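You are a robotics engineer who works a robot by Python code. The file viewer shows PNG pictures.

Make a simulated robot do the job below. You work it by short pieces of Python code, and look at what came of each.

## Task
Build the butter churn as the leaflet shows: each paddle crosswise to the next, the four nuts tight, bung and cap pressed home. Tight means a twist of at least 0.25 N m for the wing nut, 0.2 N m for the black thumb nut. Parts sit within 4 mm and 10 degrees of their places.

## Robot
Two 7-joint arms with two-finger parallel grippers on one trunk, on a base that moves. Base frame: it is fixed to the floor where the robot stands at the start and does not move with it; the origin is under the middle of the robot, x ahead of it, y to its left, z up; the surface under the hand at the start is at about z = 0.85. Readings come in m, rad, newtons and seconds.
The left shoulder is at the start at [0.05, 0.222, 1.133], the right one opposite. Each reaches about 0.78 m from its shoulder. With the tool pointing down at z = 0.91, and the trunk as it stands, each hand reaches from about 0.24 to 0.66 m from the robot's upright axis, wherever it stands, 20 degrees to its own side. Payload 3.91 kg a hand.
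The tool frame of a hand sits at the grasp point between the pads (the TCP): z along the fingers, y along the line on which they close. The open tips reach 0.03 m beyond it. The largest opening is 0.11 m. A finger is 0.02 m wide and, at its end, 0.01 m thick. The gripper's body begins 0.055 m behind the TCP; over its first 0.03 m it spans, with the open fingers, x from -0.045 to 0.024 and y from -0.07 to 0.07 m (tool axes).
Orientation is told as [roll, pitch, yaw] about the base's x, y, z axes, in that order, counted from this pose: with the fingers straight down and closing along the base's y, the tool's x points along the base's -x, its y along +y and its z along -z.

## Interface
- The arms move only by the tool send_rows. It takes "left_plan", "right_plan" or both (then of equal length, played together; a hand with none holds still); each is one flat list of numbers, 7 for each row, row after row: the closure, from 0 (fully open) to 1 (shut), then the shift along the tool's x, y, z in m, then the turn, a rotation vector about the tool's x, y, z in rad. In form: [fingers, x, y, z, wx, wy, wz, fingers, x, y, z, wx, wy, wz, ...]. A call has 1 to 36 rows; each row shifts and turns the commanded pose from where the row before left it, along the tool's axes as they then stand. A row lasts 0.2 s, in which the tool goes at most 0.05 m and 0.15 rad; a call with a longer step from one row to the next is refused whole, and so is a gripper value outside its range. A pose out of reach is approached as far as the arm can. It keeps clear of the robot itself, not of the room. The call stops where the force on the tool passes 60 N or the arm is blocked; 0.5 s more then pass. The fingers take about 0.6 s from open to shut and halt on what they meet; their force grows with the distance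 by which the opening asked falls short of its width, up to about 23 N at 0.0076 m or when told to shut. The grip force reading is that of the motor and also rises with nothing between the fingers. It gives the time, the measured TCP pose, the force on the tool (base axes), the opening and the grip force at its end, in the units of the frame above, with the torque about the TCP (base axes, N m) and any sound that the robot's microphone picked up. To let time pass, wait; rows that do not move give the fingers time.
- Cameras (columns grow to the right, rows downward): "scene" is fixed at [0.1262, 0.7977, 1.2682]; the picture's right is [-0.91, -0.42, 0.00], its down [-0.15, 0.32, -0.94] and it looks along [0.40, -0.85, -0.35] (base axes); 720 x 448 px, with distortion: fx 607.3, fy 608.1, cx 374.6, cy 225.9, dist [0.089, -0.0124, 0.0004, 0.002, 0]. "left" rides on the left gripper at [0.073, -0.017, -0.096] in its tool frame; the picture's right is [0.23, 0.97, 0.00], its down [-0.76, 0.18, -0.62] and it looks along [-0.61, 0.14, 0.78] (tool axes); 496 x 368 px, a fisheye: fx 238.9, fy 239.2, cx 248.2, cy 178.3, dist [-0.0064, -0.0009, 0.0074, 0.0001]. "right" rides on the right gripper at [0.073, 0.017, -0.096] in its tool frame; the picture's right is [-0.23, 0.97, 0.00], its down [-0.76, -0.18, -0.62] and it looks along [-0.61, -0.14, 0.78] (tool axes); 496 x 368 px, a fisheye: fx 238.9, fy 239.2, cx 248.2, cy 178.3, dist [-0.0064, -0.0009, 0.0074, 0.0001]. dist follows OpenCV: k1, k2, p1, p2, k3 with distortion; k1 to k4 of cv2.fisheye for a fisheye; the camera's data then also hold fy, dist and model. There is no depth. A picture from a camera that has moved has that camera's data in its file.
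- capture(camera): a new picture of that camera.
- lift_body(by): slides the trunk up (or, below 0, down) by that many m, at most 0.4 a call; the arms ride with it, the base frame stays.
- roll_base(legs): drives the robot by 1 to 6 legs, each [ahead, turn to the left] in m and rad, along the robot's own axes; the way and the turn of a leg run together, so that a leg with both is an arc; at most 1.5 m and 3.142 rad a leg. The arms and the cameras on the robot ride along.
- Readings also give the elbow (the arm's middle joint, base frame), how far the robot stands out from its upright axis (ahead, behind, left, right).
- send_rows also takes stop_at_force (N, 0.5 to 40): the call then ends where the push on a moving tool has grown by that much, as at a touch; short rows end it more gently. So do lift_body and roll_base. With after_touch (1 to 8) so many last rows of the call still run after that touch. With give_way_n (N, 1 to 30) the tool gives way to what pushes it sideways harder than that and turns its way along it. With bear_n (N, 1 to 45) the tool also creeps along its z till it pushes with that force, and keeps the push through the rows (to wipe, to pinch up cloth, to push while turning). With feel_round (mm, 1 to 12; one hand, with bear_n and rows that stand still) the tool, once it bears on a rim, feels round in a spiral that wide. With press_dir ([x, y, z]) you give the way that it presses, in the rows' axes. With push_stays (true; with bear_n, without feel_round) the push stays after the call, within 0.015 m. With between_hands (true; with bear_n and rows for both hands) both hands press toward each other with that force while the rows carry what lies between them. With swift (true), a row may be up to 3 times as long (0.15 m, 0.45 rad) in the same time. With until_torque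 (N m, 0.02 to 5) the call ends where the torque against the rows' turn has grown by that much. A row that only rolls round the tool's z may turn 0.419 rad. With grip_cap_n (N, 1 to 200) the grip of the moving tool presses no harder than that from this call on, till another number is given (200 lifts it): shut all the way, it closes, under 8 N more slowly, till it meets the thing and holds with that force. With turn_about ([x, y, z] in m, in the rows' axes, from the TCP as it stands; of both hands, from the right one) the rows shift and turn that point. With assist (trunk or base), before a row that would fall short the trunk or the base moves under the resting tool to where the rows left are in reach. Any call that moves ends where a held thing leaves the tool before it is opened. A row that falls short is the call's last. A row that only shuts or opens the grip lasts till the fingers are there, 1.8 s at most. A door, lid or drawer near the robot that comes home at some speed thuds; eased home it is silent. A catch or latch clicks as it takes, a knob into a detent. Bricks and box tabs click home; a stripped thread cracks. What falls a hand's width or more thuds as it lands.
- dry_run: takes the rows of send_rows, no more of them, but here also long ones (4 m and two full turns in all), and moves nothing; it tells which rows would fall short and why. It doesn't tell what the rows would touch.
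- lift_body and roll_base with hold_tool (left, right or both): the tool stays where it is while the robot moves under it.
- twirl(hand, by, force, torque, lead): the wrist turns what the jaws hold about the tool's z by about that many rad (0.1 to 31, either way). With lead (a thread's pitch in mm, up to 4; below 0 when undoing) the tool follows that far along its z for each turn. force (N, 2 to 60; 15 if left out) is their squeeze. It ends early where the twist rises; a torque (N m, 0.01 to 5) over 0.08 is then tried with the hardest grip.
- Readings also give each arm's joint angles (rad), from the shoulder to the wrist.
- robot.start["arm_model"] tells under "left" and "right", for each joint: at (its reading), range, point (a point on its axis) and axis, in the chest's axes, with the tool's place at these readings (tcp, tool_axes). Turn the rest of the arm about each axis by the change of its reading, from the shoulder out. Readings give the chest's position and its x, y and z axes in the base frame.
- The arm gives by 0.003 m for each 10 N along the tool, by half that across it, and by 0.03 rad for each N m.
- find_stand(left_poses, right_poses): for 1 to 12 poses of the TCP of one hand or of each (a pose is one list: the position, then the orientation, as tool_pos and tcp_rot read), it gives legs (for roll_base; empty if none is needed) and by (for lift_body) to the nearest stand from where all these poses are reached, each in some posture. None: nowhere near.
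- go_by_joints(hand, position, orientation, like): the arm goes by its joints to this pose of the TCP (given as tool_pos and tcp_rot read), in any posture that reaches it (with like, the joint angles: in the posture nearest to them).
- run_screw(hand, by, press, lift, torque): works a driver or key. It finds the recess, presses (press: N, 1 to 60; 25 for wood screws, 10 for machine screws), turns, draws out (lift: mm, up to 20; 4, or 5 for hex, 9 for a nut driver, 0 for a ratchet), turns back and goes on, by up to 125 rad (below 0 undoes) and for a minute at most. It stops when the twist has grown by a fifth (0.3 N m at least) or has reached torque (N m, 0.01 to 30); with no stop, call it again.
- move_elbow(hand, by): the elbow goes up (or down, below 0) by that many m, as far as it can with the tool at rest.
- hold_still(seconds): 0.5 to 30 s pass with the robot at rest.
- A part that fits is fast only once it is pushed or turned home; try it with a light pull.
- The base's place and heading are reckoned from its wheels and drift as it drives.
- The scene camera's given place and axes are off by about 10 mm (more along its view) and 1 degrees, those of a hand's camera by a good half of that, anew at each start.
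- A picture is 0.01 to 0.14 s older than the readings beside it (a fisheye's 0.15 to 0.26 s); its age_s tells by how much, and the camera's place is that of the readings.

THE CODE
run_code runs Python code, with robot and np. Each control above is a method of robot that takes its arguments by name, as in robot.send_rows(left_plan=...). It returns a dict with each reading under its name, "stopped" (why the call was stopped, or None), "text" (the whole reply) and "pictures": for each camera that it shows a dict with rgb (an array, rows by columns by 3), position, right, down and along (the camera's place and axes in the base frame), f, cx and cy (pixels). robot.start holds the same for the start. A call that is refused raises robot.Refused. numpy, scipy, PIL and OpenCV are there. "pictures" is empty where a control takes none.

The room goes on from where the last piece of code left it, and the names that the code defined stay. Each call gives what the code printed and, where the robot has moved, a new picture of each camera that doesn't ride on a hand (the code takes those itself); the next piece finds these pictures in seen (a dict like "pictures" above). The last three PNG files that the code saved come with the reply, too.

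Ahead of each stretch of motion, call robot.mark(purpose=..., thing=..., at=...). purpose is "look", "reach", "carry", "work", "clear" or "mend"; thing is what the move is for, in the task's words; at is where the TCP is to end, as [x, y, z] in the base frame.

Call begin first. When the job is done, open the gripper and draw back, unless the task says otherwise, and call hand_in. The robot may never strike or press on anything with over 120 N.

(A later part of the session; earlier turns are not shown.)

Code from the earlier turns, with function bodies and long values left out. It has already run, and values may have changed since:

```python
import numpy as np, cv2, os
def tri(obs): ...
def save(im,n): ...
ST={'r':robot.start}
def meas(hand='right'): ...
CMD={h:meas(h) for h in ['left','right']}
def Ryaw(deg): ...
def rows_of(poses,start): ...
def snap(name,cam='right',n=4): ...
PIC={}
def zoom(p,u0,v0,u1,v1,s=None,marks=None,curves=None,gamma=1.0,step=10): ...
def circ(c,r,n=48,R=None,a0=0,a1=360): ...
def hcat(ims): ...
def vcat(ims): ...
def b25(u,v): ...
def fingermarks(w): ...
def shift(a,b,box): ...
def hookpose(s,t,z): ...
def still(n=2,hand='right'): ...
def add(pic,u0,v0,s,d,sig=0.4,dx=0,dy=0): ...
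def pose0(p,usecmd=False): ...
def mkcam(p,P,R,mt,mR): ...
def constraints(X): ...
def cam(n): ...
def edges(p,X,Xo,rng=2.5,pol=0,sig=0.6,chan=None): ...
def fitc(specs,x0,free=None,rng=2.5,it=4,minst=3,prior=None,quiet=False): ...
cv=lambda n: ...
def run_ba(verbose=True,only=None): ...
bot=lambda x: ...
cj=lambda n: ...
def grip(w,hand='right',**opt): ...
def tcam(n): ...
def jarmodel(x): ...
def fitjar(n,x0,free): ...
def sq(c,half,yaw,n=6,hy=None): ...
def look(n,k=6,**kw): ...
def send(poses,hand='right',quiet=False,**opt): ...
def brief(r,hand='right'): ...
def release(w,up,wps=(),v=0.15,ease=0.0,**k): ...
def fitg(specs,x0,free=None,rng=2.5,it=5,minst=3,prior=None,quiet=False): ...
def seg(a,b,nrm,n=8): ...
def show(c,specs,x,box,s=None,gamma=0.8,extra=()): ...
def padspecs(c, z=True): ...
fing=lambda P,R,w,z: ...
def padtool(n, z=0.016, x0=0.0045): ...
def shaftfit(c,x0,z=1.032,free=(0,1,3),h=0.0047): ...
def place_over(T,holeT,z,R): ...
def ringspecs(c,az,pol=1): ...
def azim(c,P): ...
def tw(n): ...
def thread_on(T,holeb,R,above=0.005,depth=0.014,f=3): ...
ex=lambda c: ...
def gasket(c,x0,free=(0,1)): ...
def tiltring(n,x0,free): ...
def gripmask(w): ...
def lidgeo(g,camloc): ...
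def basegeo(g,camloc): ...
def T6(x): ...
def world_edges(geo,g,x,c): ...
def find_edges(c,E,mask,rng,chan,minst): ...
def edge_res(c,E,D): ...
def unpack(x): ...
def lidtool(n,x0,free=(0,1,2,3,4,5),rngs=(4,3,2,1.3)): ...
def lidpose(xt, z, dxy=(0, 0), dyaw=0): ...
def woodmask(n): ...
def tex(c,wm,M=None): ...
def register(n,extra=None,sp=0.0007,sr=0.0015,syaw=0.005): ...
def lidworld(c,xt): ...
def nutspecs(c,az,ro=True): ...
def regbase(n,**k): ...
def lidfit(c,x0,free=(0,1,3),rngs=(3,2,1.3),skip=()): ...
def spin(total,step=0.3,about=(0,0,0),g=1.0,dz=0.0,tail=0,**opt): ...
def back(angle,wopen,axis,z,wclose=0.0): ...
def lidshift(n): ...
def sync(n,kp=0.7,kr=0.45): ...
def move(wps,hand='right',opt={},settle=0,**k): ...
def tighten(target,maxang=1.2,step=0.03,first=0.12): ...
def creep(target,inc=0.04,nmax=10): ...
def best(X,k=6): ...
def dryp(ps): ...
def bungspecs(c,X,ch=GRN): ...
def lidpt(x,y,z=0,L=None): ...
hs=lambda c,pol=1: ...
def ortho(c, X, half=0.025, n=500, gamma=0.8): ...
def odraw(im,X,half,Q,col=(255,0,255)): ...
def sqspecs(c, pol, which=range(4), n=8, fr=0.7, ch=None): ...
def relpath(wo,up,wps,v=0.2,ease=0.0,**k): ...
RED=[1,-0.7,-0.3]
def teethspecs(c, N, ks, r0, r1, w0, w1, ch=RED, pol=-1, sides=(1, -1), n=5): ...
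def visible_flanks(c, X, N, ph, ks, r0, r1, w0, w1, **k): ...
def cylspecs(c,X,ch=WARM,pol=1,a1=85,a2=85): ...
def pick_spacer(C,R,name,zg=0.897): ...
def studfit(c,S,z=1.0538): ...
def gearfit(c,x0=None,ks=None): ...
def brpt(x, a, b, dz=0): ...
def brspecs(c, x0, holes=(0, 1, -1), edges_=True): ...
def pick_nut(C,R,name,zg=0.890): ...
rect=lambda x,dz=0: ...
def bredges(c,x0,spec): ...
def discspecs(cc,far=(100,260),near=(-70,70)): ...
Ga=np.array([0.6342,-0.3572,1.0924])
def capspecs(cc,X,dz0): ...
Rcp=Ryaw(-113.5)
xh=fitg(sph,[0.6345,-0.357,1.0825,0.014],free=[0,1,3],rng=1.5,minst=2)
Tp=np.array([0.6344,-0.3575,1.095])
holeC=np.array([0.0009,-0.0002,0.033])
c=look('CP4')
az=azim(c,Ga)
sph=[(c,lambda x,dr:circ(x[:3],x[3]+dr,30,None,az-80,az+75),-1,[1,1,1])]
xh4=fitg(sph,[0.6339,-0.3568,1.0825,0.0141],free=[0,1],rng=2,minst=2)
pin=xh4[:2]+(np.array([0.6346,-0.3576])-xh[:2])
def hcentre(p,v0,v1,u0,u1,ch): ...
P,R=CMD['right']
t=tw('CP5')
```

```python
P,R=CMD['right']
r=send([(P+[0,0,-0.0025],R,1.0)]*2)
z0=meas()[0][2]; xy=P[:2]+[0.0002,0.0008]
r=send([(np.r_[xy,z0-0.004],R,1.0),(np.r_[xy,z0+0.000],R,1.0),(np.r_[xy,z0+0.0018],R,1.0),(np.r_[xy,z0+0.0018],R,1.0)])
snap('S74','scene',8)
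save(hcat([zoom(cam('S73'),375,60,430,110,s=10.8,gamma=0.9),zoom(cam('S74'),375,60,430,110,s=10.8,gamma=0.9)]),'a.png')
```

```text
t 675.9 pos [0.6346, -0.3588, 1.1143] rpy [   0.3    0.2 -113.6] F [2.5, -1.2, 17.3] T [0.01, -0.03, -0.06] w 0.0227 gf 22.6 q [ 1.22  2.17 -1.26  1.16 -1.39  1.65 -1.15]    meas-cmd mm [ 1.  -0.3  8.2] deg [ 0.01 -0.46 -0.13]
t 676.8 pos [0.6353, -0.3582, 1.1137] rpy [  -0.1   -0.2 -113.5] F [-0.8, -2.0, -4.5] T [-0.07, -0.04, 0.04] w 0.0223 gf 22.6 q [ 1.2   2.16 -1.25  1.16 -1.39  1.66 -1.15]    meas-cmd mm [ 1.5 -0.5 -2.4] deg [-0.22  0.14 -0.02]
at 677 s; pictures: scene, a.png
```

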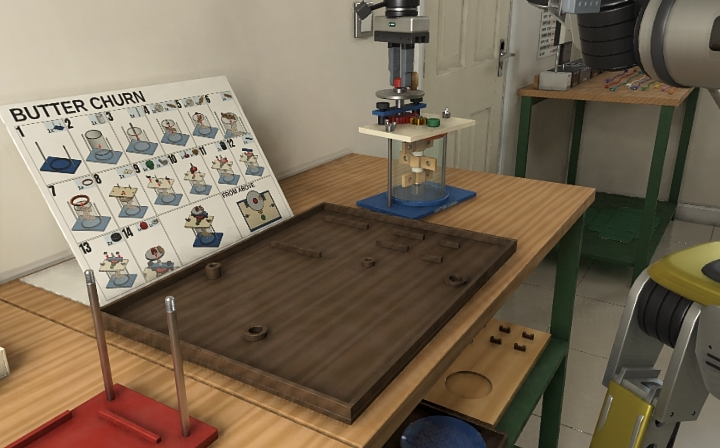

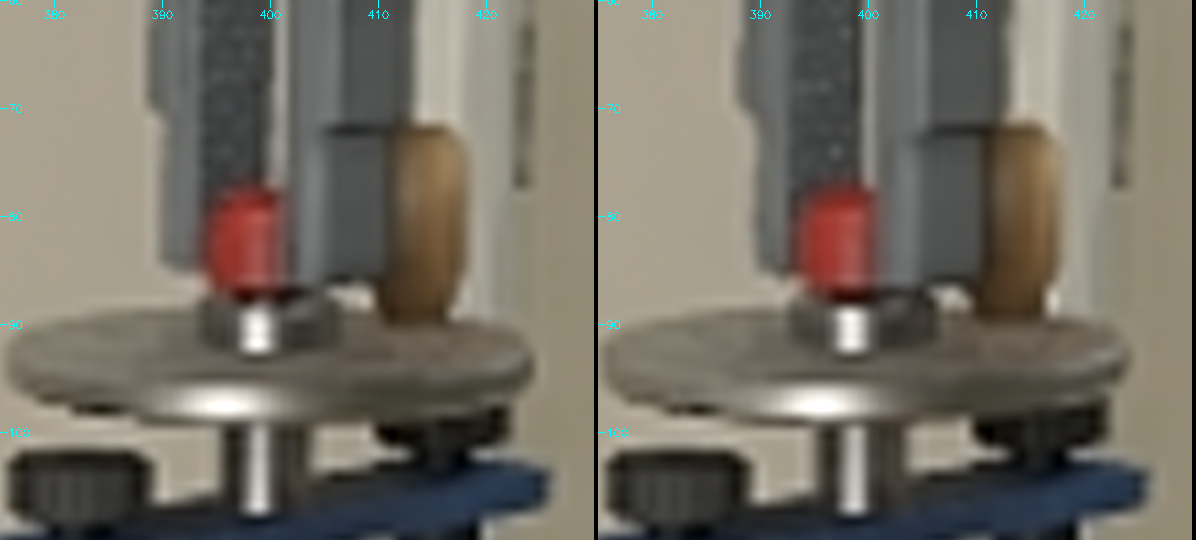

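```python
robot.mark(purpose='clear',thing='butter churn',at=[0.585,-0.235,1.23])
ps=relpath(0.05,0.04,[(np.array([0.585,-0.235,1.23]),Ryaw(-106),0.11)],v=0.17,ease=-0.002)
rr=robot.dry_run(right_plan=rows_of(ps[:36],CMD['right'])); print(len(ps),rr['text'][:600])
if 'every row is in reach' in rr['text']:
    r=send(ps+[ps[-1]]*2)
    c=look('F1',k=10); snap('S75','scene',20)
    save(zoom(c,170,90,350,230,s=6,gamma=0.8),'a.png')
    save(zoom(cam('S75'),345,60,490,225,s=6.2,gamma=0.85),'b.png')
```

```text
12 every row is in reach
t 679.7 pos [0.5866, -0.235, 1.2302] rpy [   0.1   -0.2 -105.9] F [-0.3, 0.3, -0.4] T [0.0, 0.0, -0.01] w 0.11 gf 0.0 q [ 0.92  2.3  -0.81  1.52 -1.16  1.82 -0.88]    meas-cmd mm [1.6 0.  0.2] deg [-0.18 -0.01  0.06]
at 680 s; pictures: scene, a.png, b.png
```

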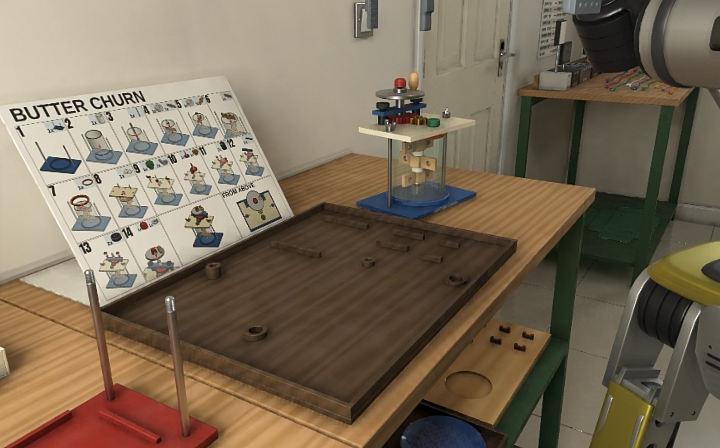

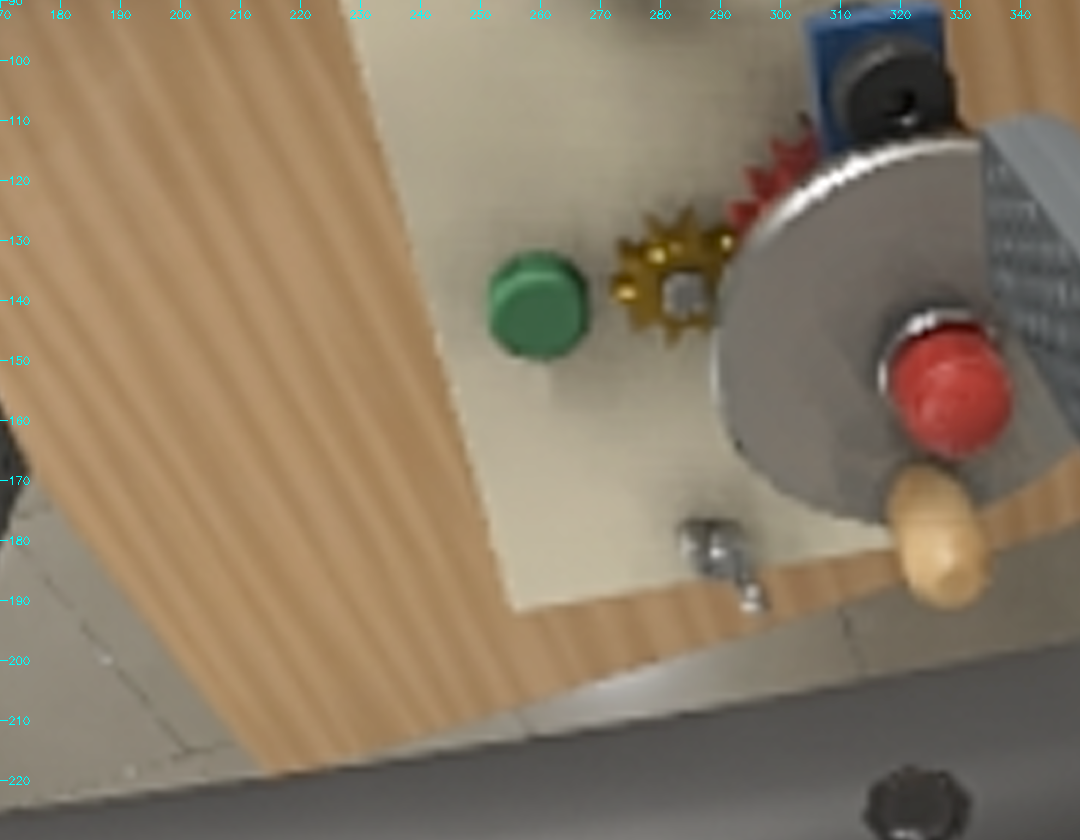

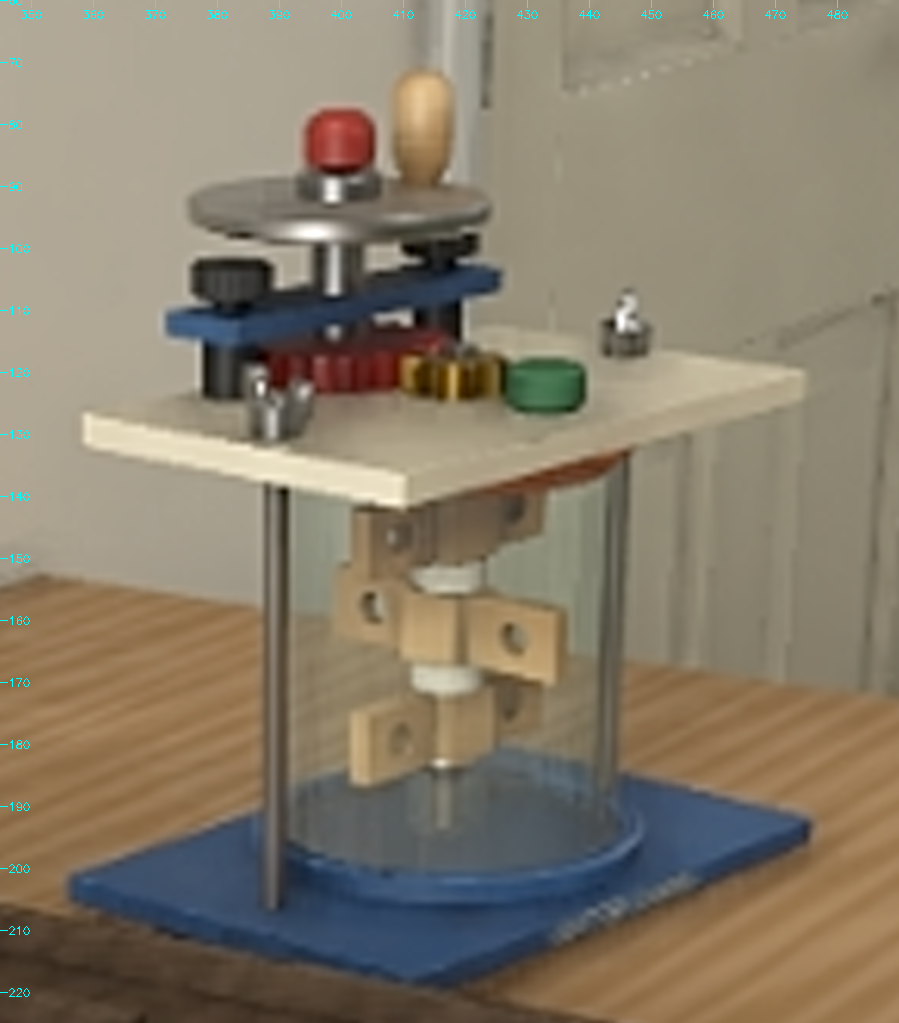

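```python
s0=robot.start['pictures']['scene']['rgb']; s1=PIC['S75']['rgb']
save(vcat([cv2.resize(s0,None,fx=1.4,fy=1.4,interpolation=cv2.INTER_CUBIC),cv2.resize(s1,None,fx=1.4,fy=1.4,interpolation=cv2.INTER_CUBIC)]),'a.png')
cs=cam('S75')
Hh,e=tri([(c,np.array([327.5,185.5])),(cs,np.array([413.3,72.3]))]); Cc,e2=tri([(c,np.array([329.0,157.0])),(cs,np.array([399.6,78.5]))])
print('handle top',Hh,e,'cap top',Cc,e2,'handle bearing',np.degrees(np.arctan2(*(Hh-Cc)[1::-1])),'-L bearing',-106.2)
save(zoom(c,190,20,400,230,s=4.5,gamma=0.8,step=20),'b.png')
print(ST['r']['left_grip_width'],ST['r']['right_grip_width'])
```

```text
handle top [ 0.618  -0.3857  1.1097] [array([ 0., -0.]), array([ 0., -0.])] cap top [ 0.6331 -0.3513  1.1005] [array([-0.1,  0.1]), array([-0.1,  0. ])] handle bearing -113.71365745288891 -L bearing -106.2
0.1101 0.11
at 680 s; pictures: a.png, b.png
```

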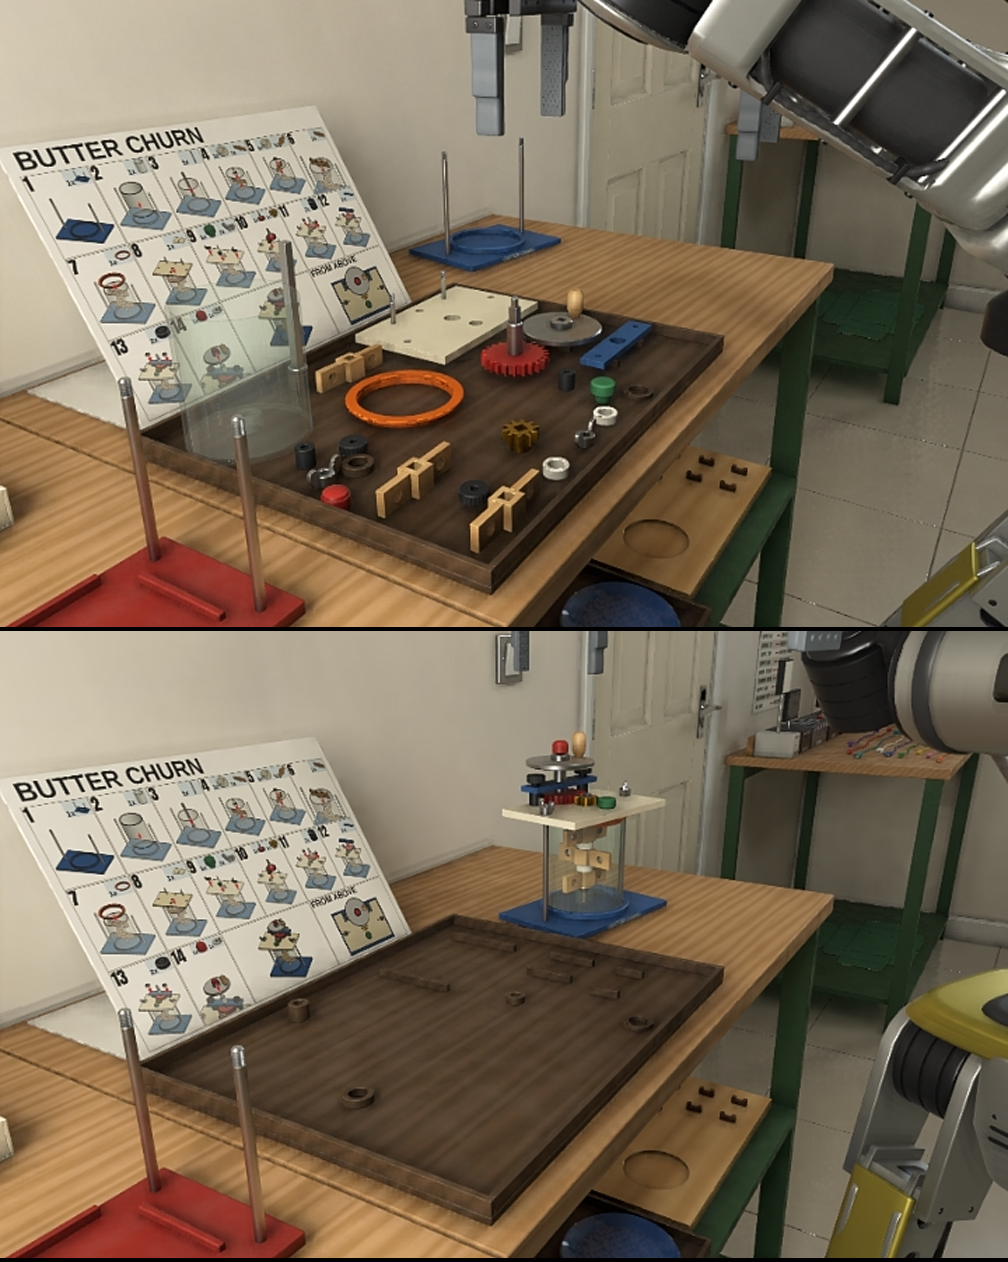

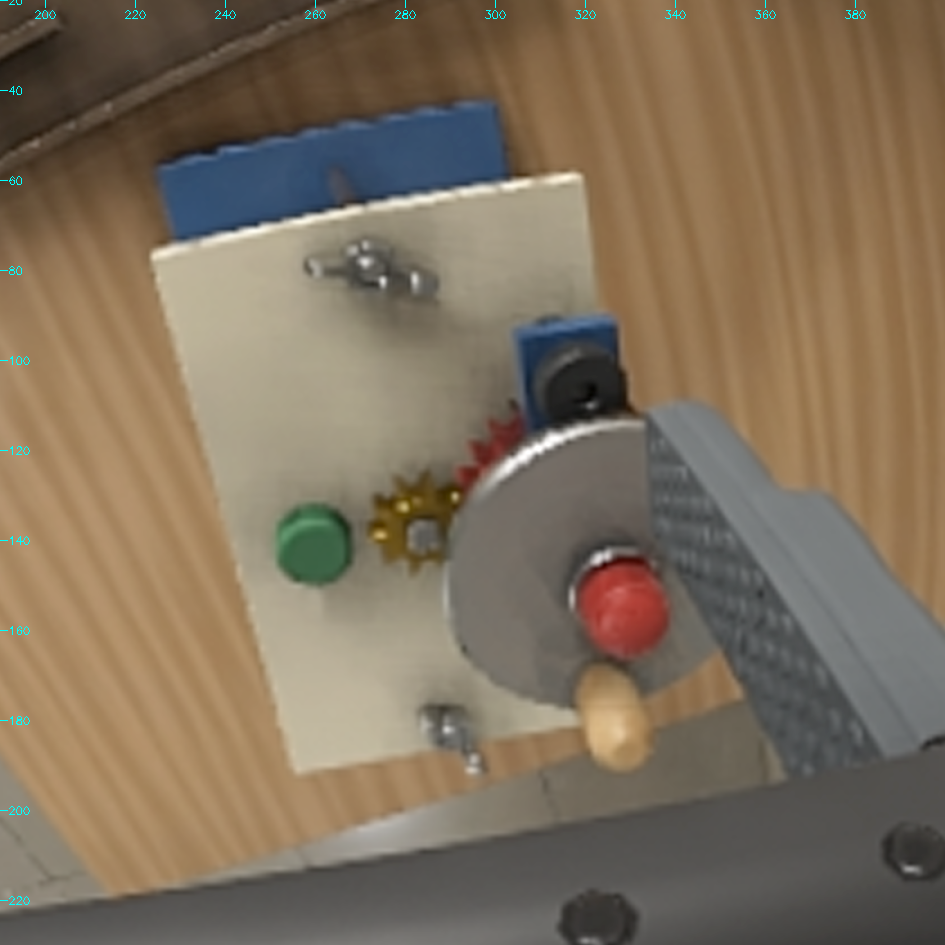

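Request:
hand_in()

```text
Handed in.
```

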